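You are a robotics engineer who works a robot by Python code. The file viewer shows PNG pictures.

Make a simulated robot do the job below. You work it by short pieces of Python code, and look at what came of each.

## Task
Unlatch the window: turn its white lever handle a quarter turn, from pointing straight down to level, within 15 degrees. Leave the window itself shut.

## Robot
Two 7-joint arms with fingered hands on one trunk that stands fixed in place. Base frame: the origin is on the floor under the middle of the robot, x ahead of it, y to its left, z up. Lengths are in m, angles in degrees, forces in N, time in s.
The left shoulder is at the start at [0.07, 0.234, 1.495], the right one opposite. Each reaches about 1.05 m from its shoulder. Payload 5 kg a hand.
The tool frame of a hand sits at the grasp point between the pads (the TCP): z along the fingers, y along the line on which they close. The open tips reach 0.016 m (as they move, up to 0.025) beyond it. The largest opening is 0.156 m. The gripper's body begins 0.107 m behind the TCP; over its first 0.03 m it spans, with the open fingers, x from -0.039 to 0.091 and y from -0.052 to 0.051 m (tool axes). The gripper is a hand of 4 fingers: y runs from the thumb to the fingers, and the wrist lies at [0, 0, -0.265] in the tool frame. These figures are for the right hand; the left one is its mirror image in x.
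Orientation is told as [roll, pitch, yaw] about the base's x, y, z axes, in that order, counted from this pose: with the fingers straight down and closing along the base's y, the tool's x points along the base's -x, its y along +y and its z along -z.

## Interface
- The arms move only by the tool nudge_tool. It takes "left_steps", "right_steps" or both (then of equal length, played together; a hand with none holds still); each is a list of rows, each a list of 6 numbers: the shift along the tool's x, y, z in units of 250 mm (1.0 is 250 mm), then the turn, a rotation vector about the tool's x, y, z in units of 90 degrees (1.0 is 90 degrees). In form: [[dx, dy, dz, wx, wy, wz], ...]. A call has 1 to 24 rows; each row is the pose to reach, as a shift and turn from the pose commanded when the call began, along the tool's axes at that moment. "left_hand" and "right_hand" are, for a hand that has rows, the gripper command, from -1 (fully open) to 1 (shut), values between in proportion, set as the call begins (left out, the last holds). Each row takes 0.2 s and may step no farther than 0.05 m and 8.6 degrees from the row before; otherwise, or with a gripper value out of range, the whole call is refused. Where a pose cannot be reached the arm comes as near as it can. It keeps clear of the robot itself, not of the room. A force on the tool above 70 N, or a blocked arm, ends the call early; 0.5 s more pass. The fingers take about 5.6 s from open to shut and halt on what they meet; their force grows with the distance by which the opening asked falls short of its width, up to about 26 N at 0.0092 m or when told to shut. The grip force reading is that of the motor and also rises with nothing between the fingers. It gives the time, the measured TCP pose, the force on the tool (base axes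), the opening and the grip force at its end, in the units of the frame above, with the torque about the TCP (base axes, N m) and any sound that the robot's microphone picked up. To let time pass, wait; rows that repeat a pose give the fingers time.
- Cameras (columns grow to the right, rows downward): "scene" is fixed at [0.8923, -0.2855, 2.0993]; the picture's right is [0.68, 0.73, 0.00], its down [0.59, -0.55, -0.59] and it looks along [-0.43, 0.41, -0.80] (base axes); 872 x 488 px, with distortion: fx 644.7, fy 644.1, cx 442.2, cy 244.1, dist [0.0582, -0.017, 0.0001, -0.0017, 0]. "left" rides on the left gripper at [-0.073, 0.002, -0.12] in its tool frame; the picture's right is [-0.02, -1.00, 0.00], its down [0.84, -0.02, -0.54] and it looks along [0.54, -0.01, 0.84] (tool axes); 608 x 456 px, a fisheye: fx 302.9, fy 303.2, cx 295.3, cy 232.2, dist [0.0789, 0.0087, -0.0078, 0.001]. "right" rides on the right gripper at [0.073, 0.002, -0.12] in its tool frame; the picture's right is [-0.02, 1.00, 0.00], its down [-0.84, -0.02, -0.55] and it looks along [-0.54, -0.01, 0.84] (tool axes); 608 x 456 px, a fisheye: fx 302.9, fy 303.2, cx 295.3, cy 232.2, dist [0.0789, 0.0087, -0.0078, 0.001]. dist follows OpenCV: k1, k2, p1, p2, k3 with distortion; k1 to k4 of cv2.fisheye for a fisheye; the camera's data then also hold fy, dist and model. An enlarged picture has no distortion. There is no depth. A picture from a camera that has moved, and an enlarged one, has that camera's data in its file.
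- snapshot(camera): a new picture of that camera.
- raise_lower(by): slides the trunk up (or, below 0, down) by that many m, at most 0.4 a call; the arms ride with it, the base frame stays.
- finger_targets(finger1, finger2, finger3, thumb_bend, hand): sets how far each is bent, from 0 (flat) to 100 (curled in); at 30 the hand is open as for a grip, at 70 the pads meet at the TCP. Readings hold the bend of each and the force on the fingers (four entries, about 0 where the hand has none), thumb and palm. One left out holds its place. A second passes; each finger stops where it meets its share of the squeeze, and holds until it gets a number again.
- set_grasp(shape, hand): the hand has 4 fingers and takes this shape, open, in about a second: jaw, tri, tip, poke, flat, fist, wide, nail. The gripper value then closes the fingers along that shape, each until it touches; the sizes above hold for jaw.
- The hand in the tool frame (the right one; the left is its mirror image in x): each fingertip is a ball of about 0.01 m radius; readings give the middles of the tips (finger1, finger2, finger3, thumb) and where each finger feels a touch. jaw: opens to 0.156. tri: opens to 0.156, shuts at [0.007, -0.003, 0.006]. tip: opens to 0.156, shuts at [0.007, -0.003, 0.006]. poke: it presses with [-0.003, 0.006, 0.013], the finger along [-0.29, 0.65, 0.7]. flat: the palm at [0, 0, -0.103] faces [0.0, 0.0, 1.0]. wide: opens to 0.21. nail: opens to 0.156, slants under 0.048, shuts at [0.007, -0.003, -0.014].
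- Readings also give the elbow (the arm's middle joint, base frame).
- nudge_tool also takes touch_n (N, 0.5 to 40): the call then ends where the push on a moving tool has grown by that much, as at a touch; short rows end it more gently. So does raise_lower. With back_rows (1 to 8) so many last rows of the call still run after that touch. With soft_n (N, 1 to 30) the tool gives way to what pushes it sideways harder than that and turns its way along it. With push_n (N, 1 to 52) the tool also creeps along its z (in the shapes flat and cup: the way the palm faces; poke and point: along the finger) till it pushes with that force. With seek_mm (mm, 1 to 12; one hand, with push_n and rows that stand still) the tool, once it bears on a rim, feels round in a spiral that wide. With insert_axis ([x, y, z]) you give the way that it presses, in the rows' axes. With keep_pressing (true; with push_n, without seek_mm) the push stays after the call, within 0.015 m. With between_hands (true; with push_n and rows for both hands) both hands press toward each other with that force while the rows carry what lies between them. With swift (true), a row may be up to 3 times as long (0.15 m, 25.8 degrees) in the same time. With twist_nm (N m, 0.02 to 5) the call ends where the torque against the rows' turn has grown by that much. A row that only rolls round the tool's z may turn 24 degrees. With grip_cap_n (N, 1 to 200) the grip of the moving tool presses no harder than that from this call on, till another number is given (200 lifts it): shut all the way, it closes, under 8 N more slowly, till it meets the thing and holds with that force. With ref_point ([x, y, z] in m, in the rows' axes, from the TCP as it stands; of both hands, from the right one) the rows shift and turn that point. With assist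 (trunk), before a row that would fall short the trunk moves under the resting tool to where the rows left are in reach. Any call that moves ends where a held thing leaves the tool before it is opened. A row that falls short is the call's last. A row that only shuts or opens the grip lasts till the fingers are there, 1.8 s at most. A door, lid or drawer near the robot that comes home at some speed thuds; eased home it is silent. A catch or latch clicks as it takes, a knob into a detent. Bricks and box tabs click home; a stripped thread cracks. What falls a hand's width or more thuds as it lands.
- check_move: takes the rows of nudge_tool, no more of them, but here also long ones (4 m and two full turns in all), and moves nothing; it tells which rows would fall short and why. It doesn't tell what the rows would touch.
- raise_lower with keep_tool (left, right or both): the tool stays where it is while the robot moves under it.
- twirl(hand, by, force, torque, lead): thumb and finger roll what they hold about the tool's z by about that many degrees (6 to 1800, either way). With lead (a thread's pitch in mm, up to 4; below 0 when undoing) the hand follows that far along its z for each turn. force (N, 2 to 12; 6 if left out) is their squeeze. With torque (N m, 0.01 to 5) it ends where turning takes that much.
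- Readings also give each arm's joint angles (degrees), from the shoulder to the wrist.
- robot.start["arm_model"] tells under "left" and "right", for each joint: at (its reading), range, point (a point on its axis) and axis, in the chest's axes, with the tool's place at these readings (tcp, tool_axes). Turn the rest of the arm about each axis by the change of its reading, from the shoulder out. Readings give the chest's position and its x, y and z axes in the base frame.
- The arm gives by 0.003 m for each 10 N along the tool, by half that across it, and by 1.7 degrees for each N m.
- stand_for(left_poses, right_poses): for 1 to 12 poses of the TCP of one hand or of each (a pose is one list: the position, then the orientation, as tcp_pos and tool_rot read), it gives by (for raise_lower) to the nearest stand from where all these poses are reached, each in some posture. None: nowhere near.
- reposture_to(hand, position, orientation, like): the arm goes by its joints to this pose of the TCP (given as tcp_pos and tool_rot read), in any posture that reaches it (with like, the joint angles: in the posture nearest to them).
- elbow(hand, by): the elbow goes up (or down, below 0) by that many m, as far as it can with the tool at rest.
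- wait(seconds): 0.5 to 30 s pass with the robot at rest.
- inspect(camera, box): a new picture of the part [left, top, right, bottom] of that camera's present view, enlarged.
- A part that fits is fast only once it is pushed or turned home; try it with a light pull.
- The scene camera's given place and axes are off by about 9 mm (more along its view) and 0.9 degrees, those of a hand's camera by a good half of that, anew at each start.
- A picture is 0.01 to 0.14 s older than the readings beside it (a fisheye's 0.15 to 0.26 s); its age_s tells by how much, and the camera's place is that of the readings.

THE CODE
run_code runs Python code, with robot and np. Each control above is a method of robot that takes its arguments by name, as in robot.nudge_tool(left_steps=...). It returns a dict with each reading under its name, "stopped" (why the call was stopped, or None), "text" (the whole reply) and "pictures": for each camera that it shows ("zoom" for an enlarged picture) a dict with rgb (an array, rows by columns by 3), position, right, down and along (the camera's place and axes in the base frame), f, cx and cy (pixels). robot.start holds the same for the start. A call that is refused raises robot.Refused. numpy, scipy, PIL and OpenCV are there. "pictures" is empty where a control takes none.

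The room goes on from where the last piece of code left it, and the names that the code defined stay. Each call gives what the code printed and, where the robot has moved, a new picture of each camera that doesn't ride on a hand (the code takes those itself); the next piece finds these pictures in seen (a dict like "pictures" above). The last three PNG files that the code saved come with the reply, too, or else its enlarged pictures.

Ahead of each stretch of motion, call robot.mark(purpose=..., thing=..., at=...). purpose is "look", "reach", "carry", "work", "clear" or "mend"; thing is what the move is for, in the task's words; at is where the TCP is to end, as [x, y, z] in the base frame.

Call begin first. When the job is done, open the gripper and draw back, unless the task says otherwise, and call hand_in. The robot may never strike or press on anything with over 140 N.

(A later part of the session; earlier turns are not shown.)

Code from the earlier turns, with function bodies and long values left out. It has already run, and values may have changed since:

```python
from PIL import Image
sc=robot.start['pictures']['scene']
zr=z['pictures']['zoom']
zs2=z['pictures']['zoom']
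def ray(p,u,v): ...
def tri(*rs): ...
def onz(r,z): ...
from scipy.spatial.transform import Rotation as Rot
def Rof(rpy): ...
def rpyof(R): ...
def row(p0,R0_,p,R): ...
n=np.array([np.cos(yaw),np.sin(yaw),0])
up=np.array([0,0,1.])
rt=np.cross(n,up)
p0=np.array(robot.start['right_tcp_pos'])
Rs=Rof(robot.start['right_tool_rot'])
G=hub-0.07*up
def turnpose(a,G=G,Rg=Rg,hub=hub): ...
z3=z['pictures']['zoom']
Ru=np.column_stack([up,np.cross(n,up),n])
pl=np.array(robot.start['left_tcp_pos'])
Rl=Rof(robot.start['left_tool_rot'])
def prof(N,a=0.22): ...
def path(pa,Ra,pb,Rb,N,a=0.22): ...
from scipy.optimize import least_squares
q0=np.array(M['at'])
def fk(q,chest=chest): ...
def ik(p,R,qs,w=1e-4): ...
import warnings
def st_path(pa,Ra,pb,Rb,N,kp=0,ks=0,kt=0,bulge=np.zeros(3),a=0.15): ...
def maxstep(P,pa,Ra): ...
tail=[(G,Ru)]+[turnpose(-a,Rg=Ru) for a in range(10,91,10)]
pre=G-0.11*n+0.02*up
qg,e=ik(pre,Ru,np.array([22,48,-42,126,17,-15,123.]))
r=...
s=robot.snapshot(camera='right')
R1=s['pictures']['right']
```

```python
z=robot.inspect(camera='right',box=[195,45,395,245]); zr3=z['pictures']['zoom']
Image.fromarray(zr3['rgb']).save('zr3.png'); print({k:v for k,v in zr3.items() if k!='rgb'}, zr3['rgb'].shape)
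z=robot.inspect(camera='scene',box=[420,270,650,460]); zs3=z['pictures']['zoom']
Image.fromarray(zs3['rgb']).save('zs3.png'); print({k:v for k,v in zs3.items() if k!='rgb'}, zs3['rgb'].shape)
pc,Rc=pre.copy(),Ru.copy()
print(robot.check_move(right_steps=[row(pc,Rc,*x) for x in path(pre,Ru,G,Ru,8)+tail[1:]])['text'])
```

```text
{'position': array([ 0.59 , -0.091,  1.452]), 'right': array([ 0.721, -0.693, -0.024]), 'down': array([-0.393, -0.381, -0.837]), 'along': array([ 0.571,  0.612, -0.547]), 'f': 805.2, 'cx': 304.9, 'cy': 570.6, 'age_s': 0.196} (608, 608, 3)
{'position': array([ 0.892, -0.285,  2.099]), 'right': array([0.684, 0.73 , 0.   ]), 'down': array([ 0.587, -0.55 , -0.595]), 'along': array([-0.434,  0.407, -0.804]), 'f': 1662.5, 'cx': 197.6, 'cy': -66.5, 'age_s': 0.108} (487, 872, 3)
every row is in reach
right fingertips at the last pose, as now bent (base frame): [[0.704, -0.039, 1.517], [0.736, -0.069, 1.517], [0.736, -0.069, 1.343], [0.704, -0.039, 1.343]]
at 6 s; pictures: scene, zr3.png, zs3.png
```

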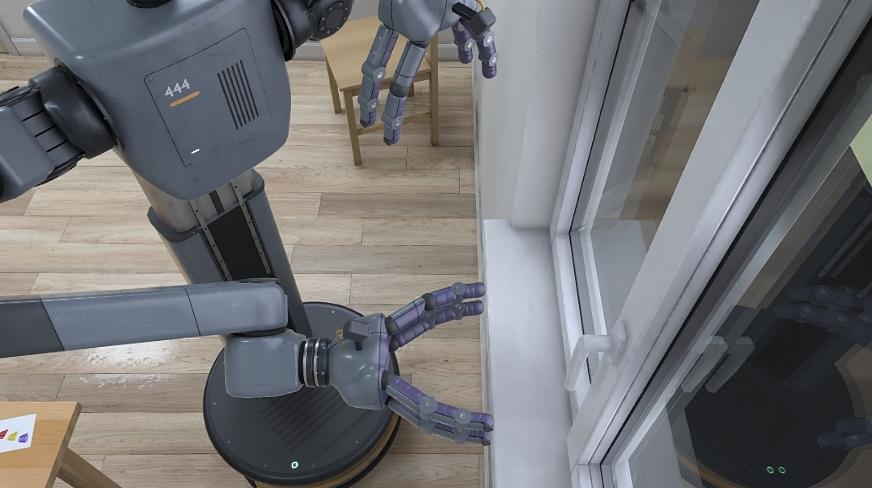

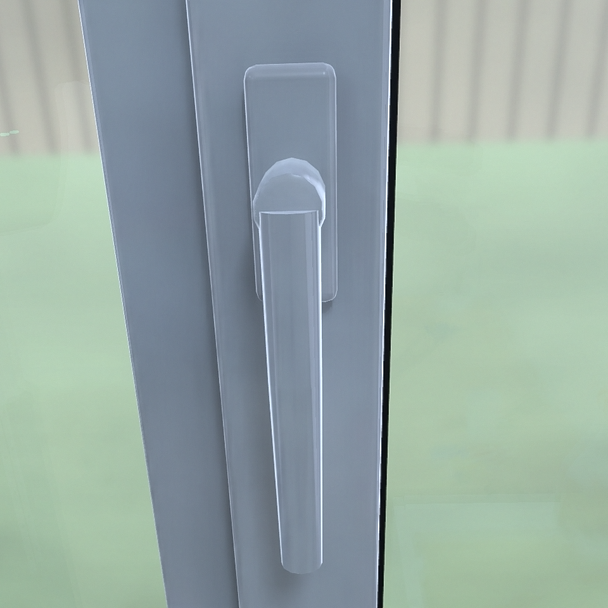

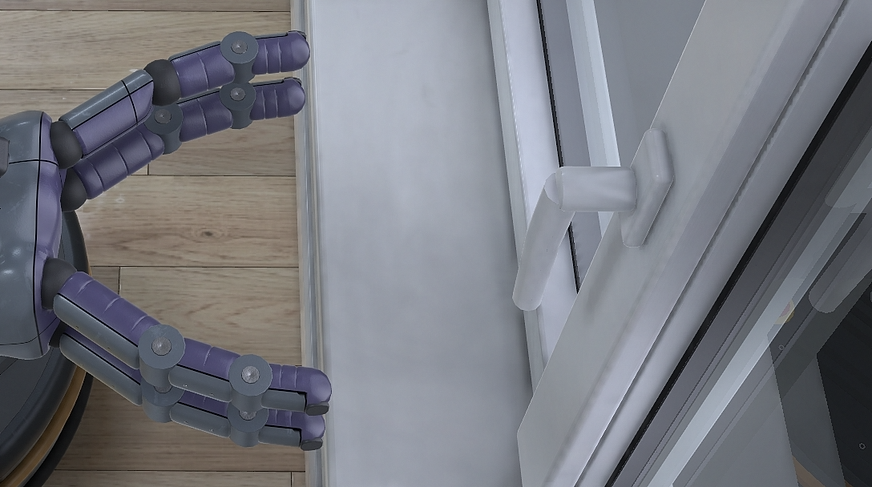

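```python
np.set_printoptions(precision=4,suppress=True,linewidth=160)
def proj(p,X):
    d=X-p['position']; x,y,z=d@p['right'],d@p['down'],d@p['along']
    if p.get('model')=='fisheye':
        r=np.hypot(x,y);th=np.arctan2(r,z);k=p['dist'];td=th*(1+k[0]*th**2+k[1]*th**4+k[2]*th**6+k[3]*th**8)
        return np.array([p['cx']+p['f']*td*x/r,p['cy']+p['fy']*td*y/r])
    return np.array([p['cx']+p['f']*x/z,p['cy']+p['f']*y/z])
pm=np.array(r['right_tcp_pos']);Rm=Rof(r['right_tool_rot'])
tips=[pm+Rm@np.array(t) for t in r['right_fingertips']]
for t in tips: print(proj(zs3,t),proj(R1,t))
W=np.array([rt,n,up])
def show(nm,*rs):
    X,e=tri(*rs); print(nm,X,'wall',W@X,np.array(e))
show('lever top, hand views',ray(zr,281,311),ray(zr3,290,211))
show('lever top, scene+hand',ray(z3,324,182),ray(zr3,290,211))
show('tip, hand views',ray(zr,187,118),ray(zr3,302,570))
show('tip, scene+hand',ray(z3,268,414),ray(zr3,302,570))
show('plate top r, scene+hand',ray(z3,553,160),ray(zr3,333,67))
show('plate top r, hands',ray(zr,335,428),ray(zr3,333,67))
print('tcp',W@pm)
z=robot.inspect(camera='right',box=[140,250,450,450]); zr4=z['pictures']['zoom']
Image.fromarray(zr4['rgb']).save('zr4.png')
```

```text
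[336.7716 394.9081] [471.1986 175.3289]
[330.3977 429.1704] [450.2567 247.5317]
[319.172   98.8457] [139.6713 253.4786]
[324.4391  54.0839] [116.6067 181.2749]
lever top, hand views [0.767  0.0956 1.4134] wall [0.4885 0.5991 1.4134] [0.0044 0.0044]
lever top, scene+hand [0.742  0.0762 1.4171] wall [0.4838 0.5677 1.4171] [0.0016 0.0016]
tip, hand views [0.7673 0.0967 1.2874] wall [0.4879 0.6001 1.2874] [0.0042 0.0042]
tip, scene+hand [0.7468 0.0797 1.3015] wall [0.4849 0.5735 1.3015] [0.0006 0.0006]
plate top r, scene+hand [0.7789 0.0976 1.4482] wall [0.4956 0.6087 1.4482] [0.0025 0.0025]
plate top r, hands [0.8017 0.1125 1.4478] wall [0.5018 0.6352 1.4478] [0.0034 0.0034]
tcp [0.4871 0.4624 1.379 ]
at 6 s; pictures: zr4.png
```

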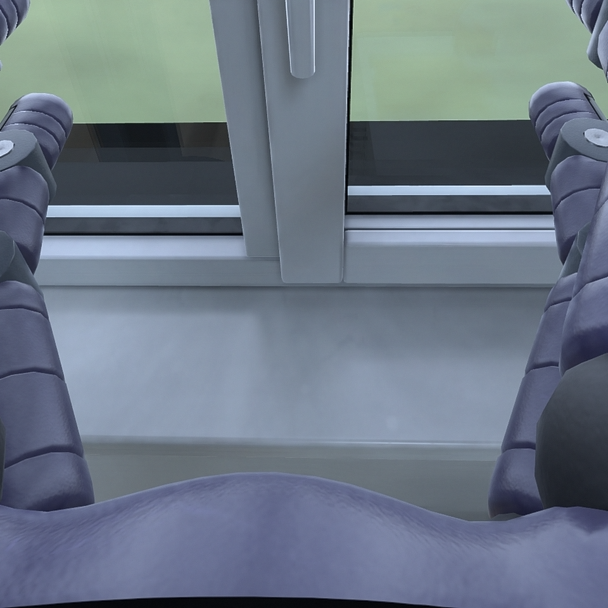

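```python
za=robot.inspect(camera='scene',box=[440,270,530,330])['pictures']['zoom']
zb=robot.inspect(camera='scene',box=[440,400,530,460])['pictures']['zoom']
zc=robot.inspect(camera='scene',box=[340,30,520,160])['pictures']['zoom']
for nm,p in (('za',za),('zb',zb),('zc',zc)): Image.fromarray(p['rgb']).save(nm+'.png')
ltips=[pl+Rl@np.array(t) for t in robot.start['left_fingertips']]
rtips0=[p0+Rs@np.array(t) for t in robot.start['right_fingertips']]
for t in tips: print(proj(za,t),proj(zb,t),0.01*za['f']/((t-za['position'])@za['along']))
for t in ltips: print(proj(zc,t),0.01*zc['f']/((t-za['position'])@za['along']))
for t in rtips0: print(proj(sc,t))
```

```text
[ 526.7683 1243.2252] [528.7064 193.0339] 72.66467841702348
[ 506.6824 1351.1954] [508.4035 302.1706] 69.29871537178904
[471.3071 310.2504] [ 472.646  -750.0203] 60.93303306525824
[487.9052 169.1934] [ 489.4234 -892.6013] 63.60835595628395
[726.6269 143.3929] 28.419417557000774
[635.7714  82.6115] 27.793449658676362
[263.9203 312.093 ] 30.25764321446349
[350.5416 382.6499] 30.980459795318566
[280.9359 119.7926]
[304.9235 141.4463]
[148.9494 234.528 ]
[126.6936 206.57  ]
at 6 s; pictures: za.png, zb.png, zc.png
```

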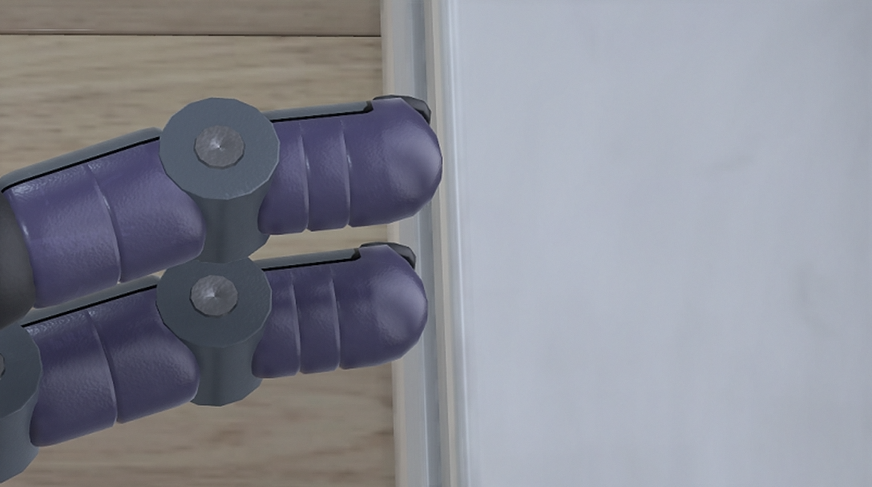

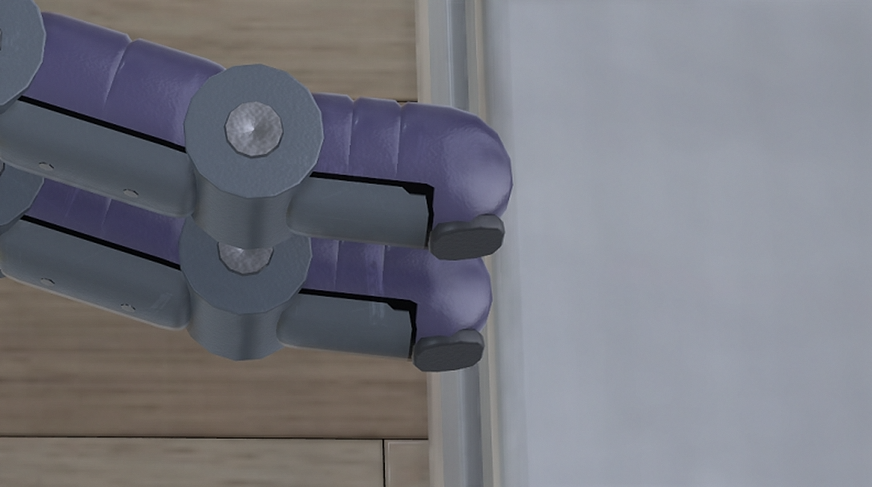

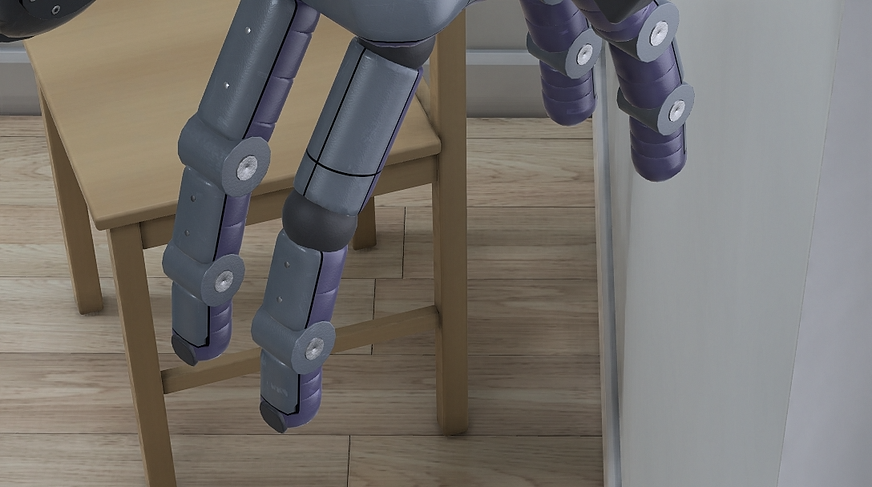

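```python
def adj(p,x):
    A=np.column_stack([p['right'],p['down'],p['along']]); B=A@Rot.from_rotvec(x[3:6]).as_matrix()
    q=dict(p); q['position']=p['position']+A@x[:3]; q['right'],q['down'],q['along']=B.T; return q
def ang(p,x,X,uv):
    o,d=ray(adj(p,x),*uv); v=(X-o)/np.linalg.norm(X-o); return np.cross(v,d)
fo_s=[(zb,tips[0],(442,175)),(zb,tips[1],(426,296)),(za,tips[2],(368,305)),(za,tips[3],(379,162)),
      (zc,ltips[0],(659,155)),(zc,ltips[1],(568,99)),(zc,ltips[2],(202,334)),(zc,ltips[3],(291,400))]
fo_h=[(R1,tips[0],(467,178)),(R1,tips[1],(448,251)),(R1,tips[2],(139,257)),(R1,tips[3],(115,187))]
def res(v):
    xs,xh=v[:6],v[6:12]; top=v[12:15]; L=v[15]; Pt=v[16:19]; tip=top-L*up
    o=[xs[:2]/0.007,xs[2:3]/0.012,xs[3:]/np.radians(0.7),xh[:3]/0.004,xh[3:]/np.radians(0.45)]
    for p,X,uv in fo_s: o.append(ang(p,xs,X,uv)/0.002)
    for p,X,uv in fo_h: o.append(ang(p,xh,X,uv)/0.008)
    o+=[ang(z3,xs,top,(315,180))/0.0015,ang(zr3,xh,top,(290,214))/0.004,ang(zr,xh,top,(277,303))/0.004,
        ang(z3,xs,tip,(248,412))/0.002,ang(zr3,xh,tip,(302,572))/0.005,ang(zr,xh,tip,(186,117))/0.004,
        ang(z3,xs,Pt,(548,162))/0.002,ang(zr3,xh,Pt,(332,69))/0.005,ang(zr,xh,Pt,(334,428))/0.005]
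    return np.concatenate(o)
S=least_squares(res,np.r_[np.zeros(12),0.75,0.085,1.417,0.12,0.79,0.1,1.45],x_scale=0.01)
v=S.x;print(S.cost,v[:6],v[6:12]);print('top',W@v[12:15],'L',v[15],'plate',W@v[16:19])
xs,xh=v[:6],v[6:12]
def onpl(r,a,c): o,d=r; return o+d*(c-a@o)/(a@d)
tw=W@v[12:15]
for nm,uv in (('lever front',(315,180)),('neck front',(343,181)),('neck base',(503,181))):
    print(nm,W@onpl(ray(adj(z3,xs),*uv),up,tw[2]))
for nm,uv in (('tip front',(248,412)),('tip back',(304,420))):
    print(nm,W@onpl(ray(adj(z3,xs),*uv),rt,tw[0]))
for nm,uv,dn in (('lever l',(260,212),0.006),('lever r',(320,212),0.006),('neck l',(253,210),0.008),('neck r',(326,208),0.008),('plate top',(290,66),0.041),('plate bot',(330,302),0.041)):
    print(nm,W@onpl(ray(adj(zr3,xh),*uv),n,tw[1]+dn))
for nm,p,x,a,b in [('sill edge',zs2,xs,(224,50),(238,485)),('floor',zs2,xs,(209,5),(224,485)),('frame',zs2,xs,(362,75),(396,312)),('hand',zr4,xh,(50,287),(550,283))]:
    A=onz(ray(adj(p,x),*a),1.0);B=onz(ray(adj(p,x),*b),1.0);d=B-A
    print(nm,np.degrees(np.arctan2(d[1],d[0]))+90)
```

```text
7.5425470064413815 [ 0.0069  0.0009 -0.011   0.0038  0.0126  0.023 ] [ 0.0021 -0.0009 -0.0008  0.0087 -0.005   0.0007]
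top [0.4858 0.5832 1.4166] L 0.11832342850556556 plate [0.4994 0.6239 1.4499]
lever front [0.4852 0.5823 1.4166]
neck front [0.4855 0.5884 1.4166]
neck base [0.4862 0.6237 1.4166]
tip front [0.4858 0.5853 1.2964]
tip back [0.4858 0.6001 1.291 ]
lever l [0.4774 0.5892 1.4162]
lever r [0.4944 0.5892 1.4158]
neck l [0.4753 0.5912 1.4165]
neck r [0.4962 0.5912 1.4165]
plate top [0.4866 0.6242 1.4509]
plate bot [0.4978 0.6242 1.3818]
sill edge 44.52592957919356
floor 44.923018683247165
frame 45.157100529582884
hand 45.8190455623185
at 6 s; pictures: none, as the robot has not moved
```

```python
hub=W.T@np.array([0.4858,0.590,1.4164])
yaw=np.radians(45.2); n=np.array([np.cos(yaw),np.sin(yaw),0]); rt=np.cross(n,up)
Ru=np.column_stack([up,rt,n])
G=hub-0.072*up+0.003*n
P=path(pc,Rc,G,Ru,16,0.3)
rows=[row(pc,Rc,*x) for x in P]
tl=[turnpose(-a,G,Ru,hub) for a in range(15,91,15)]; tl.append((tl[-1][0]-0.12*n,tl[-1][1]))
c=robot.check_move(right_steps=rows+[row(pc,Rc,*x) for x in tl]); print(c['text'])
if 'every row' in c['text']:
    robot.mark(purpose='reach',thing='white lever handle',at=[float(x) for x in G])
    r=robot.nudge_tool(right_steps=rows,right_hand=0.4); pc,Rc=G.copy(),Ru.copy()
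    def brief(r): print('\n'.join(l for l in r['text'].split('\n') if not l.startswith('left_') and not l.startswith('chest axes')))
    brief(r)
    R2=robot.snapshot(camera='right')['pictures']['right']; Image.fromarray(R2['rgb']).save('r2.png')
    zz=robot.inspect(camera='scene',box=[480,290,660,430])['pictures']['zoom']; Image.fromarray(zz['rgb']).save('zz.png')
```

```text
right hand would fall short: row 12, 13, 14, 15, 16, 17, 18, 19 (row 12: joint 1, 2 at its end (1 is at the shoulder); short by 0.004 m and 0.0 degrees; another posture of the arm reaches the last pose; with assist the robot looks for a place from which the rows are in reach)
right fingertips at the last pose, as now bent (base frame): [[0.716, -0.023, 1.503], [0.747, -0.054, 1.503], [0.747, -0.054, 1.329], [0.716, -0.023, 1.329]]
at 6 s; pictures: scene
```

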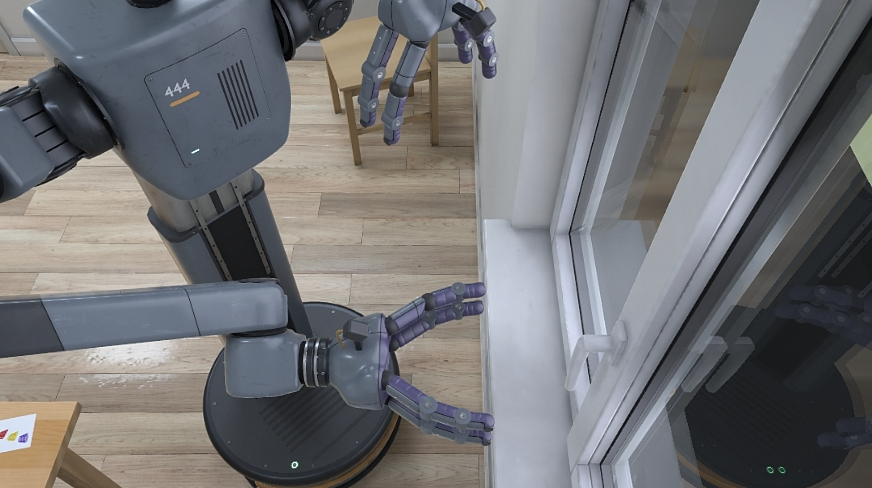

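```python
qn=np.array(r['right_joint angles'])
for d in (0.015,0.025,0.036,0.05):
    P=path(pc,Rc,G+d*up,Ru,12,0.3)
    tl=[turnpose(-a,G+d*up,Ru,hub+d*up) for a in range(10,101,10)]; tl.append((tl[-1][0]-0.12*n,tl[-1][1]))
    print(d,robot.check_move(right_steps=[row(pc,Rc,*x) for x in P+tl])['text'].split('\n')[0])
    q=qn
    for i,(p,R) in enumerate(P+tl):
        q,e=ik(p,R,q,1e-3); q,e=ik(p,R,q,1e-4)
        if i in (11,14,20,22): print('      ',i,q.round(0),'%.4f'%e)
```

```text
0.015 right hand would fall short: row 10, 11, 12, 13, 14, 15 (row 10: joint 1, 2 at its end (1 is at the shoulder); short by 0.007 m and 0.0 degrees; another posture of the arm reaches the last pose; with assist the robot looks for a place from which the rows are in reach)
       11 [-66. 147.  53. 110. 145.  33.  53.] 0.0618
       14 [-66. 147.  52. 107. 139.  33.  30.] 0.0229
       20 [-59. 147.  49. 104. 136.  29. -22.] 0.0000
       22 [-48. 128.  42. 123. 133.  26. -36.] 0.0000
0.025 right hand would fall short: row 11, 12, 13, 14 (row 11: joint 1, 2 at its end (1 is at the shoulder); short by 0.009 m and 0.0 degrees; another posture of the arm reaches the last pose; with assist the robot looks for a place from which the rows are in reach)
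       11 [-66. 147.  54. 110. 146.  33.  52.] 0.0406
       14 [-66. 147.  52. 106. 140.  33.  29.] 0.0018
       20 [-58. 147.  49. 105. 137.  28. -22.] 0.0000
       22 [-46. 128.  41. 123. 134.  25. -36.] 0.0000
0.036 right hand would fall short: row 12, 13 (row 12: joint 1, 2 at its end (1 is at the shoulder); short by 0.004 m and 0.0 degrees; another posture of the arm reaches the last pose; with assist the robot looks for a place from which the rows are in reach)
       11 [-66. 147.  55. 110. 147.  33.  52.] 0.0178
       14 [-65. 147.  52. 107. 141.  32.  29.] 0.0000
       20 [-57. 147.  49. 105. 138.  27. -21.] 0.0000
       22 [-45. 128.  41. 123. 135.  24. -35.] 0.0000
0.05 every row is in reach
       11 [-65. 147.  56. 110. 148.  33.  51.] 0.0000
       14 [-63. 147.  52. 107. 142.  31.  29.] 0.0000
       20 [-55. 147.  49. 105. 138.  27. -21.] 0.0000
       22 [-43. 128.  41. 123. 136.  23. -35.] 0.0000
at 6 s; pictures: scene
```

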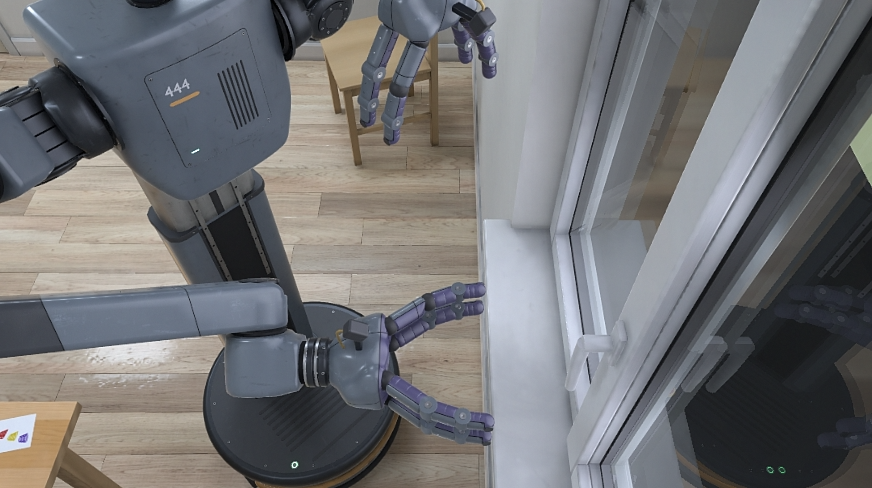

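```python
def brief(r): print('\n'.join(l for l in r['text'].split('\n') if not l.startswith('left_') and not l.startswith('chest axes')))
d=0.11
P=[(pc+d/2*up,Rc),(pc+d*up,Rc)]+path(pc+d*up,Rc,G+d*up,Ru,10,0.3)
tl=[turnpose(-a,G+d*up,Ru,hub+d*up) for a in range(10,101,10)]; tl.append((tl[-1][0]-0.12*n,tl[-1][1]))
c=robot.check_move(right_steps=[row(pc,Rc,*x) for x in P+tl]); print(c['text'])
assert 'every row' in c['text']
robot.mark(purpose='reach',thing='white lever handle',at=[float(x) for x in G])
r=robot.raise_lower(by=-d,keep_tool='right'); brief(r)
pc,Rc=np.array(r['right_tcp_pos']),Rof(r['right_tool_rot'])
rows=[row(pc,Rc,*x) for x in path(pc,Rc,G,Ru,16,0.3)]
tl=[turnpose(-a,G,Ru,hub) for a in range(15,91,15)]; tl.append((tl[-1][0]-0.12*n,tl[-1][1]))
c=robot.check_move(right_steps=rows+[row(pc,Rc,*x) for x in tl]); print(c['text'])
if 'every row' in c['text']:
    r=robot.nudge_tool(right_steps=rows,right_hand=0.4); pc,Rc=G.copy(),Ru.copy()
    brief(r); print(G)
    R2=robot.snapshot(camera='right')['pictures']['right']; Image.fromarray(R2['rgb']).save('r2.png')
    zz=robot.inspect(camera='scene',box=[480,290,660,430])['pictures']['zoom']; Image.fromarray(zz['rgb']).save('zz.png')
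```

```text
every row is in reach
right fingertips at the last pose, as now bent (base frame): [[0.705, -0.012, 1.621], [0.736, -0.042, 1.628], [0.757, -0.064, 1.457], [0.726, -0.033, 1.449]]
clock: 7.9
right_tcp_pos: [0.6731, -0.0019, 1.3804]
right_tool_rot: [30.8, 89.8, -103.0]
right_wrist_force: [0.6, 0.1, 0.9]
right_torque: [0.02, -0.02, 0.01]
right_gripper_width: 0.1556
right_grip_force: 0.1
right_shape: jaw
right_bend: [30.0, 30.0, 30.0, 30.0]
right_finger forces: [0.1, 0.0, 0.0, 0.0, 0.1, 0.0]
right_fingertips: [[0.0216, 0.0869, 0.0057], [-0.0216, 0.0864, 0.0058], [-0.0218, -0.0878, 0.006], [0.0226, -0.087, 0.0059]]
right_joint angles: [-40.7, 126.3, 45.5, 130.1, 153.7, 23.6, 49.0]
right_elbow: [0.236, -0.502, 1.545]
trunk travel left (down, up): [-0.771, 0.169]
chest position: [-0.0003, 0.0005, 1.3857]
every row is in reach
right fingertips at the last pose, as now bent (base frame): [[0.715, -0.024, 1.503], [0.746, -0.055, 1.503], [0.746, -0.054, 1.329], [0.715, -0.023, 1.329]]
clock: 11.5
right_tcp_pos: [0.7602, 0.0952, 1.3455]
right_tool_rot: [170.4, 89.6, 35.8]
right_wrist_force: [-0.1, 0.0, 0.0]
right_torque: [-0.01, -0.01, -0.02]
right_gripper_width: 0.0471
right_grip_force: 0.2
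right_shape: jaw
right_bend: [58.0, 58.0, 58.0, 58.0]
right_finger forces: [0.0, 0.0, 0.0, 0.0, 0.0, 0.1]
right_fingertips: [[0.022, 0.0338, 0.0067], [-0.0222, 0.0331, 0.006], [-0.0222, -0.0325, 0.0059], [0.0221, -0.0322, 0.0057]]
right_joint angles: [-57.5, 146.9, 55.5, 110.6, 154.3, 29.6, 51.0]
right_elbow: [0.3425, -0.4024, 1.5374]
right joints allow a turn about the tool's z of: [130.0, -220.0]
trunk travel left (down, up): [-0.771, 0.169]
chest position: [-0.0005, 0.0006, 1.3858]
[0.761  0.093  1.3444]
at 12 s; pictures: scene, r2.png, zz.png
```

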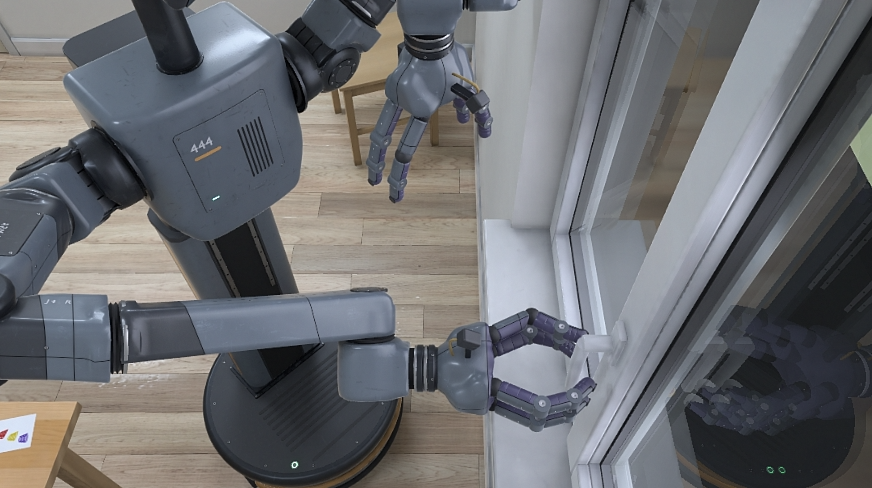

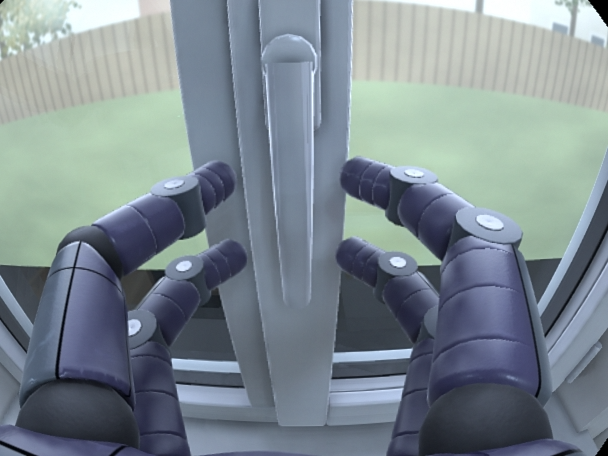

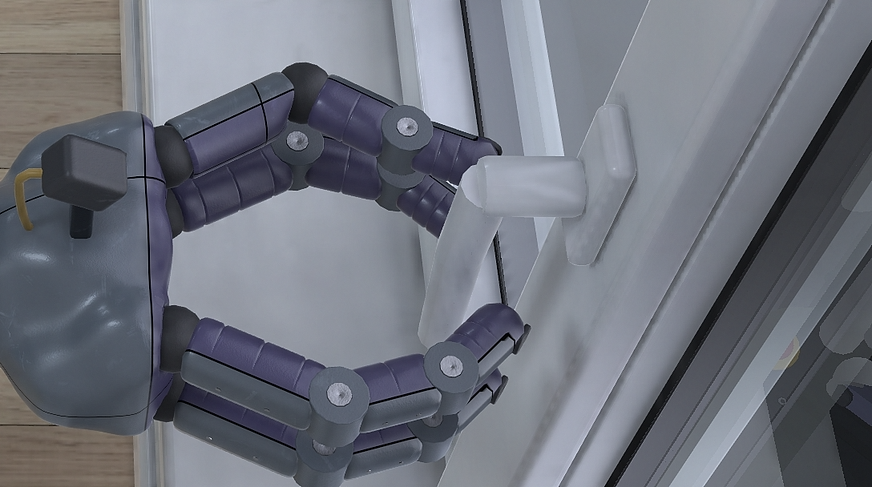

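```python
zr5=robot.inspect(camera='right',box=[150,20,440,320])['pictures']['zoom']; Image.fromarray(zr5['rgb']).save('zr5.png')
pm=np.array(r['right_tcp_pos']);Rm=Rof(r['right_tool_rot'])
tips2=[pm+Rm@np.array(t) for t in r['right_fingertips']]
for t in tips2: print(W@t,proj(adj(zz,xs),t),proj(adj(R2,xh),t))
show('top hand-hand',ray(adj(zr3,xh),290,214),ray(adj(R2,xh),290,63))
show('top scene-hand',ray(adj(z3,xs),315,180),ray(adj(R2,xh),290,63))
show('tip hand-hand',ray(adj(zr3,xh),302,573),ray(adj(R2,xh),297,306))
show('tip scene-hand',ray(adj(z3,xs),248,412),ray(adj(R2,xh),297,306))
```

```text
[0.5177 0.6001 1.3676] [503.3453 332.8234] [363.2615 175.983 ]
[0.517  0.5997 1.3234] [480.5731 381.8969] [354.9242 254.1786]
[0.4515 0.6006 1.3233] [458.0735 221.0655] [232.5779 256.7185]
[0.4517 0.6001 1.3676] [476.2666 166.3051] [220.4204 180.1855]
top hand-hand [0.7494 0.0809 1.4175] wall [0.4859 0.5763 1.4175] [0.0003 0.0003]
top scene-hand [0.7532 0.0853 1.4174] wall [0.4856 0.5821 1.4174] [0. 0.]
tip hand-hand [0.7632 0.096  1.2889] wall [0.4855 0.5966 1.2889] [0.0002 0.0002]
tip scene-hand [0.7558 0.0872 1.2997] wall [0.4862 0.5852 1.2997] [0.0011 0.0011]
at 12 s; pictures: zr5.png
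```

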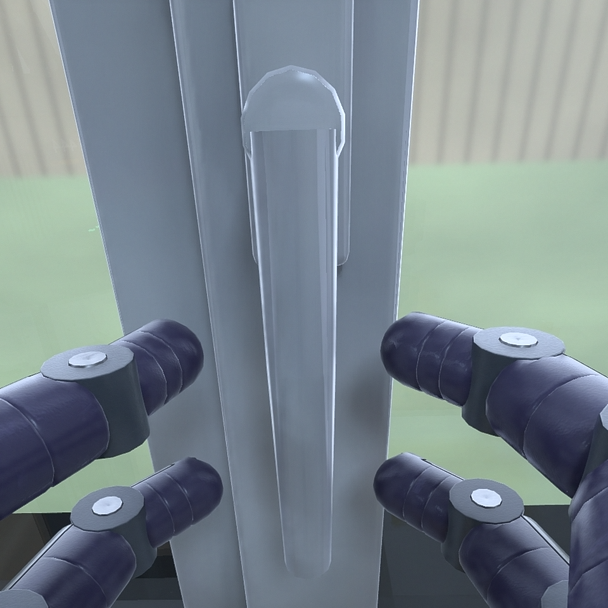

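```python
G2=pc-0.008*n+0.0012*rt
robot.mark(purpose='reach',thing='white lever handle',at=[float(x) for x in G2])
P=path(pc,Rc,G2,Rc,3,0.3); P+= [P[-1]]*5
r=robot.nudge_tool(right_steps=[row(pc,Rc,*x) for x in P],right_hand=1.0); pc=G2.copy()
brief(r); print(W@np.array(r['right_tcp_pos']))
R3=robot.snapshot(camera='right')['pictures']['right']; Image.fromarray(R3['rgb']).save('r3.png')
zz=robot.inspect(camera='scene',box=[480,290,660,430])['pictures']['zoom']; Image.fromarray(zz['rgb']).save('zz.png')
```

```text
clock: 13.6
right_tcp_pos: [0.7555, 0.0868, 1.3448]
right_tool_rot: [159.5, 89.6, 24.8]
right_wrist_force: [1.4, 1.0, -1.2]
right_mean force: [0.17, -0.42, 0.12]
right_torque: [-0.05, -0.06, 0.01]
right_gripper_width: 0.0124
right_grip_force: 25.9
right_shape: jaw
right_bend: [67.0, 67.0, 68.0, 67.0]
right_finger forces: [23.7, 23.7, 21.6, 0.0, 24.8, 0.0]
right_fingertips: [[0.0227, 0.0167, 0.006], [-0.0221, 0.0154, 0.0062], [-0.0223, -0.0145, 0.005], [0.0218, -0.014, 0.0061]]
right_touch: [[0.0223, 0.0089, 0.0053], [-0.021, 0.0093, 0.006], [-0.0215, -0.0076, 0.0057], [0.0216, -0.0081, 0.0063]]
right_joint angles: [-57.2, 145.6, 55.1, 111.8, 153.6, 29.7, 50.9]
right_elbow: [0.3364, -0.4126, 1.5346]
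right joints allow a turn about the tool's z of: [130.0, -220.0]
trunk travel left (down, up): [-0.771, 0.169]
chest position: [-0.0, 0.0005, 1.3857]
[0.4862 0.5847 1.3448]
at 14 s; pictures: scene, r3.png, zz.png
```

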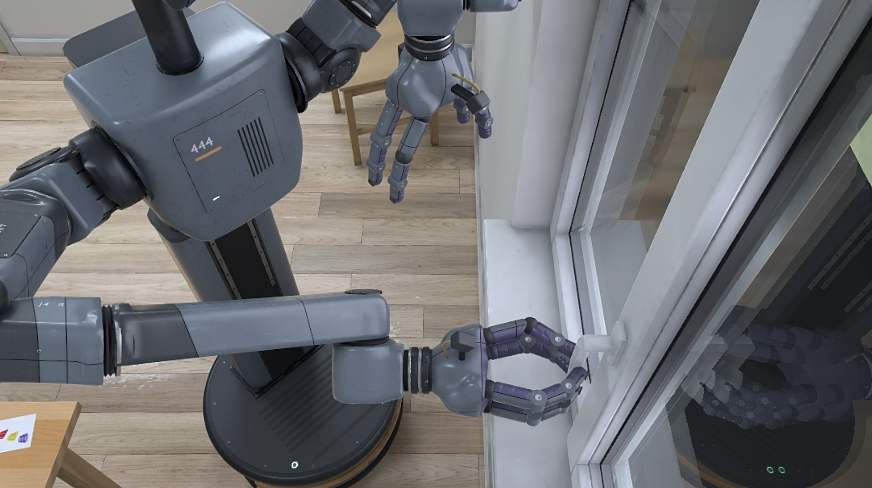

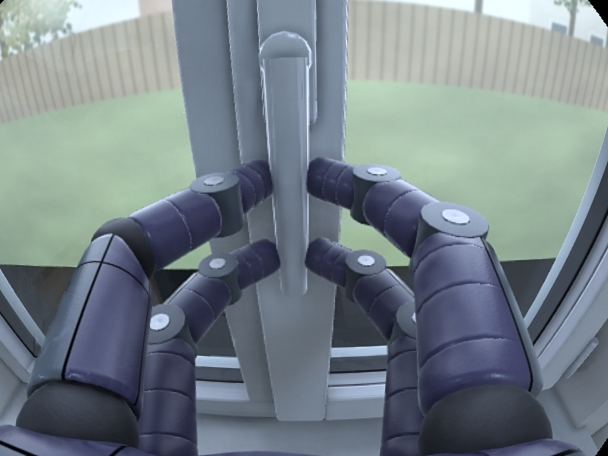

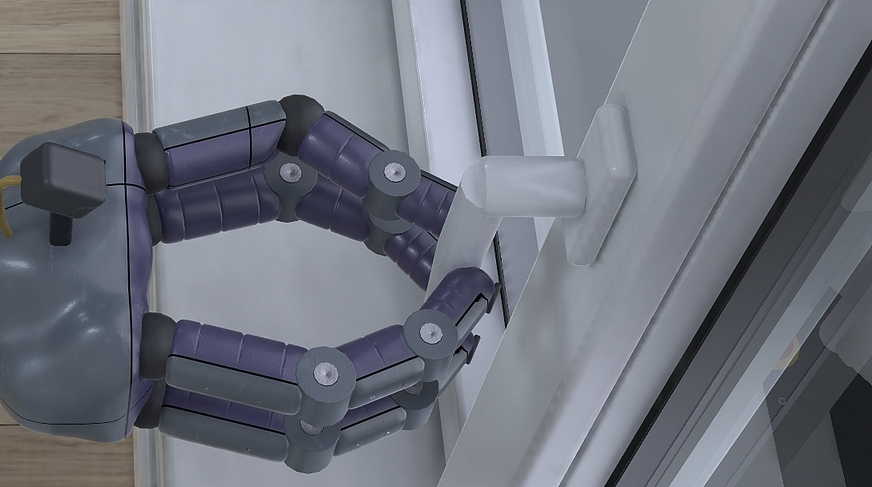

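```python
hub=hub+0.0010*rt
Gg,Rgg=pc.copy(),Rc.copy()
robot.mark(purpose='work',thing='white lever handle',at=[float(x) for x in turnpose(-90,Gg,Rgg,hub)[0]])
P=[turnpose(-a,Gg,Rgg,hub) for a in (1,2.5,4.5,7,10,13,16)]
r=robot.nudge_tool(right_steps=[row(pc,Rc,*x) for x in P],touch_n=28)
brief(r)
if r['stopped'] is None: pc,Rc=P[-1]
def state(r):
    p=np.array(r['right_tcp_pos']);R=Rof(r['right_tool_rot']);F=np.array(r['right_wrist_force']);T=np.array(r['right_torque'])
    print('pos angle %.1f roll %.1f'%(np.degrees(np.arctan2((p-hub)@rt,-(p-hub)@up)),np.degrees(np.arctan2(-R[:,0]@rt,R[:,0]@up))),'F tool',R.T@F,'hub torque %.2f'%((T+np.cross(p-hub,F))@n))
state(r)
R3=robot.snapshot(camera='right')['pictures']['right']; Image.fromarray(R3['rgb']).save('r3.png')
```

```text
clock: 15.5
right_tcp_pos: [0.7587, 0.0823, 1.3448]
right_tool_rot: [87.5, 76.6, -46.1]
right_wrist_force: [-14.9, 12.7, 0.3]
right_torque: [0.83, 1.11, 0.15]
right_gripper_width: 0.013
right_grip_force: 26.1
right_shape: jaw
right_bend: [67.0, 72.0, 63.0, 67.0]
right_finger forces: [30.8, 12.6, 38.9, 0.1, 23.7, 0.1]
right_fingertips: [[0.0227, 0.0167, 0.006], [-0.022, 0.0055, 0.0031], [-0.0227, -0.0239, 0.0071], [0.0223, -0.013, 0.0046]]
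right_touch: [[0.0238, 0.0102, 0.0068], [-0.02, -0.0001, 0.0054], [-0.0236, -0.0181, 0.0072], [0.0213, -0.007, 0.0063]]
right_joint angles: [-54.8, 146.5, 52.0, 111.2, 149.9, 28.6, 43.5]
right_elbow: [0.333, -0.4075, 1.545]
right joints allow a turn about the tool's z of: [150.0, -210.0]
trunk travel left (down, up): [-0.771, 0.169]
chest position: [-0.0022, 0.0022, 1.3837]
pos angle 4.0 roll 13.4 F tool [  4.8069 -18.949   -1.1045] hub torque 2.77
at 15 s; pictures: scene, r3.png
```

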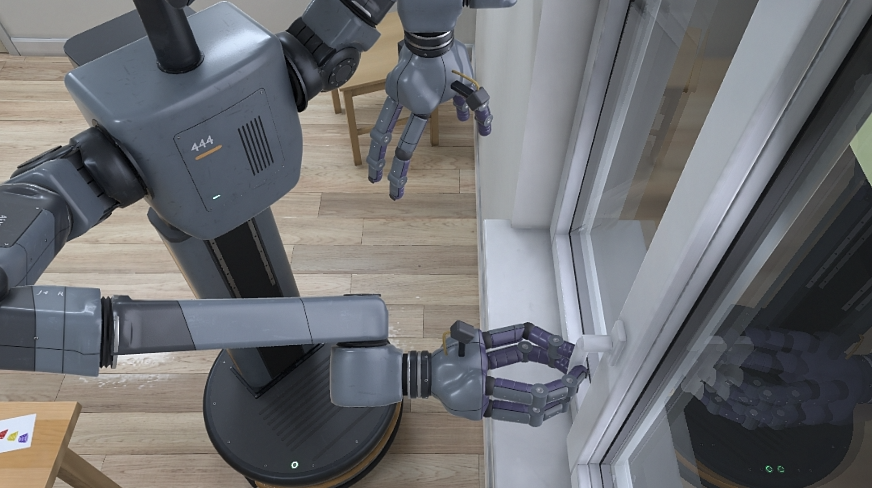

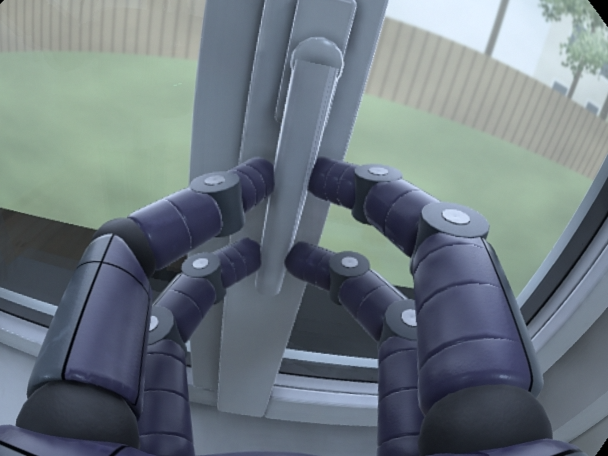

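```python
z4=robot.inspect(camera='scene',box=[555,310,645,400])['pictures']['zoom']; Image.fromarray(z4['rgb']).save('z4.png')
z5=robot.inspect(camera='right',box=[150,0,450,310])['pictures']['zoom']; Image.fromarray(z5['rgb']).save('z5.png')
def lever(r):
    p=np.array(r['right_tcp_pos']);R=Rof(r['right_tool_rot']);t=np.array(r['right_fingertips'])
    a=p+R@(t[0]+t[3])/2-hub;b=p+R@(t[1]+t[2])/2-hub
    Wn=np.array([rt,n,up])
    print('inner pair',Wn@a,'outer pair',Wn@b,'angles %.1f %.1f, line %.1f'%tuple(np.degrees(np.arctan2(x@rt,-x@up)) for x in (a,b,b-a)))
lever(r); print(r['stopped'])
```

```text
inner pair [ 0.0015 -0.0008 -0.0493] outer pair [ 0.0011 -0.0014 -0.0955] angles 1.7 0.7, line -0.4
None
at 15 s; pictures: z4.png, z5.png
```

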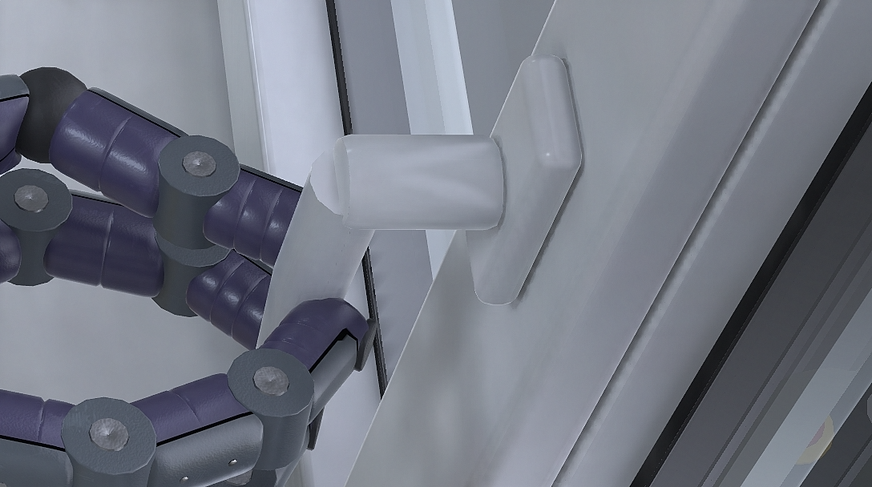

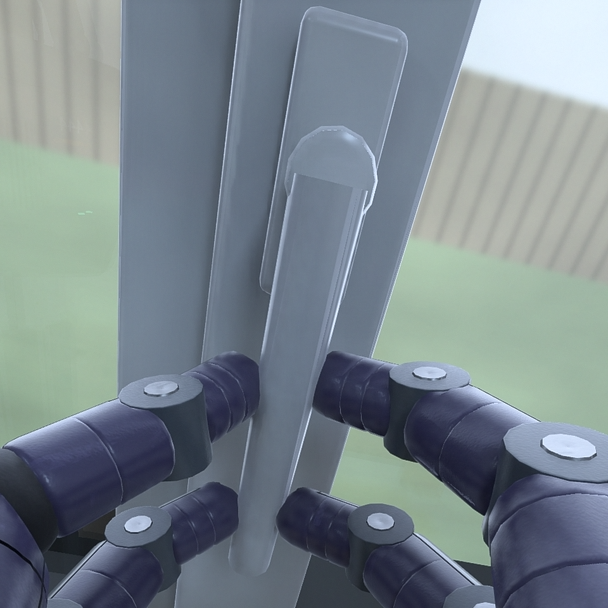

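```python
tl=[turnpose(a,Gg,Rgg,hub) for a in range(-10,101,10)]; tl.append((tl[-2][0]-0.12*n,tl[-2][1]))
print(robot.check_move(right_steps=[row(pc,Rc,*x) for x in tl])['text'])
robot.mark(purpose='work',thing='white lever handle',at=[float(x) for x in turnpose(90,Gg,Rgg,hub)[0]])
P=[turnpose(a,Gg,Rgg,hub) for a in (-13,-8,-3,1,5,8,11,13,15)]
r=robot.nudge_tool(right_steps=[row(pc,Rc,*x) for x in P])
brief(r)
if r['stopped'] is None: pc,Rc=P[-1]
state(r); lever(r)
R3=robot.snapshot(camera='right')['pictures']['right']; Image.fromarray(R3['rgb']).save('r3.png')
```

```text
right hand would fall short: row 7, 8, 9, 10, 11, 12, 13 (row 7: joint 2, 5 at its end (1 is at the shoulder); short by 0.005 m and 3.0 degrees; another posture of the arm reaches the last pose; with assist the robot looks for a place from which the rows are in reach)
right fingertips at the last pose, as now bent (base frame): [[0.639, 0.04, 1.4], [0.606, 0.069, 1.41], [0.608, 0.072, 1.44], [0.639, 0.039, 1.429]]
clock: 17.7
right_tcp_pos: [0.7501, 0.0859, 1.3477]
right_tool_rot: [-90.8, 77.0, 133.3]
right_wrist_force: [9.0, -19.6, 3.2]
right_torque: [-0.98, -0.7, -0.24]
right_gripper_width: 0.0126
right_grip_force: 25.8
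right_shape: jaw
right_bend: [69.0, 63.0, 73.0, 67.0]
right_finger forces: [20.1, 39.5, 14.0, 0.1, 24.6, 0.1]
right_fingertips: [[0.0219, 0.0128, 0.0048], [-0.0216, 0.0224, 0.006], [-0.0227, -0.0035, 0.0021], [0.0202, -0.0144, 0.0059]]
right_touch: [[0.0212, 0.007, 0.0085], [-0.0224, 0.0162, 0.0086], [-0.0179, -0.0005, 0.0112], [0.0216, -0.0085, 0.0081]]
right_joint angles: [-58.2, 144.5, 58.2, 112.6, 160.6, 29.5, 56.2]
right_elbow: [0.3367, -0.4137, 1.5272]
right joints allow a turn about the tool's z of: [120.0, -230.0]
trunk travel left (down, up): [-0.771, 0.169]
chest position: [0.0024, -0.0046, 1.3845]
pos angle -3.1 roll -13.0 F tool [ 7.7152 19.095  -7.1594] hub torque -2.56
inner pair [ 0.0004 -0.0045 -0.048 ] outer pair [ 0.0006 -0.0057 -0.0924] angles 0.5 0.4, line 0.3
at 18 s; pictures: scene, r3.png
```

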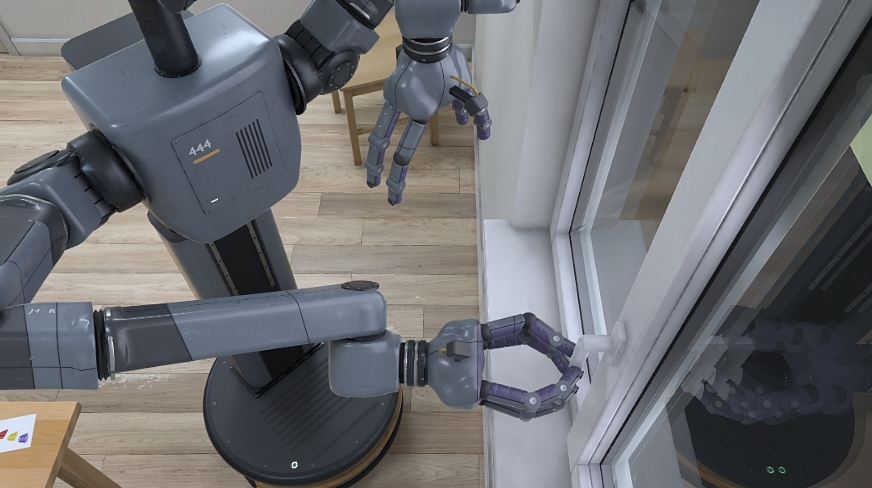

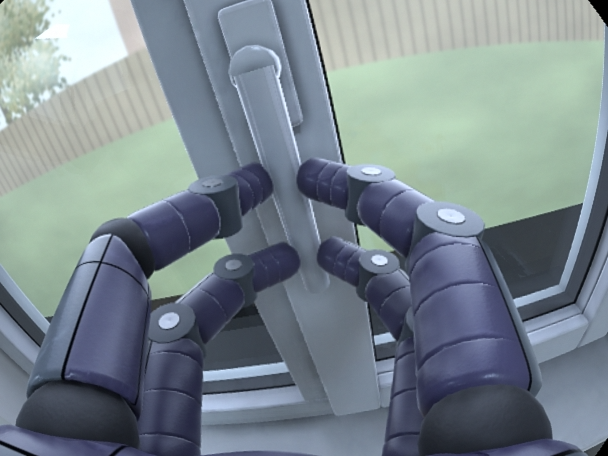

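```python
G3=Gg-0.012*up+0.002*n
robot.mark(purpose='mend',thing='white lever handle',at=[float(x) for x in G3])
P=[turnpose(a,Gg,Rgg,hub) for a in (12,7,3)]+[(Gg+s*(G3-Gg),Rgg) for s in (0.15,0.5,0.85,1.0)]
r=robot.nudge_tool(right_steps=[row(pc,Rc,*x) for x in P],right_hand=0.62); pc,Rc=P[-1]
print(r['stopped'],r['right_gripper_width'],r['right_finger forces'],r['right_wrist_force'],W@np.array(r['right_tcp_pos'])); lever(r)
if r['stopped'] is None and max(r['right_finger forces'])<3:
    r=robot.nudge_tool(right_steps=[[0]*6],right_hand=1.0)
brief(r); state(r); lever(r)
R3=robot.snapshot(camera='right')['pictures']['right']; Image.fromarray(R3['rgb']).save('r3.png')
z4=robot.inspect(camera='scene',box=[555,310,645,400])['pictures']['zoom']; Image.fromarray(z4['rgb']).save('z4.png')
```

```text
None 0.0308 [0.0, 0.0, 0.1, 0.0, 0.0, 0.0] [0.1, -0.8, -0.4] [0.4855 0.5855 1.333 ]
inner pair [-0.0011  0.0015 -0.0612] outer pair [-0.0005  0.0013 -0.1053] angles -1.0 -0.3, line 0.8
clock: 21.5
right_tcp_pos: [0.7575, 0.0884, 1.3324]
right_tool_rot: [158.2, 89.8, 23.5]
right_wrist_force: [0.9, 1.2, 0.5]
right_mean force: [0.29, 0.45, 0.4]
right_torque: [-0.07, 0.03, -0.02]
right_gripper_width: 0.0146
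right_grip_force: 25.8
right_shape: jaw
right_bend: [67.0, 67.0, 68.0, 67.0]
right_finger forces: [21.8, 22.9, 22.4, 0.1, 22.5, 0.1]
right_fingertips: [[0.0221, 0.0156, 0.0054], [-0.0218, 0.0157, 0.0051], [-0.0216, -0.0139, 0.0055], [0.022, -0.0128, 0.0051]]
right_touch: [[0.0219, 0.0093, 0.0044], [-0.0219, 0.0101, 0.0051], [-0.0217, -0.0062, 0.0051], [0.0224, -0.0067, 0.0041]]
right_joint angles: [-58.6, 145.9, 55.2, 111.5, 152.9, 30.2, 50.8]
right_elbow: [0.3422, -0.409, 1.5258]
right joints allow a turn about the tool's z of: [130.0, -220.0]
trunk travel left (down, up): [-0.771, 0.169]
chest position: [-0.0006, -0.0002, 1.3843]
pos angle -0.1 roll 0.1 F tool [ 0.4954 -0.2037  1.4876] hub torque -0.01
inner pair [ 0.0012  0.0024 -0.0619] outer pair [ 0.0007  0.0026 -0.1057] angles 1.1 0.4, line -0.6
at 22 s; pictures: scene, r3.png, z4.png
```

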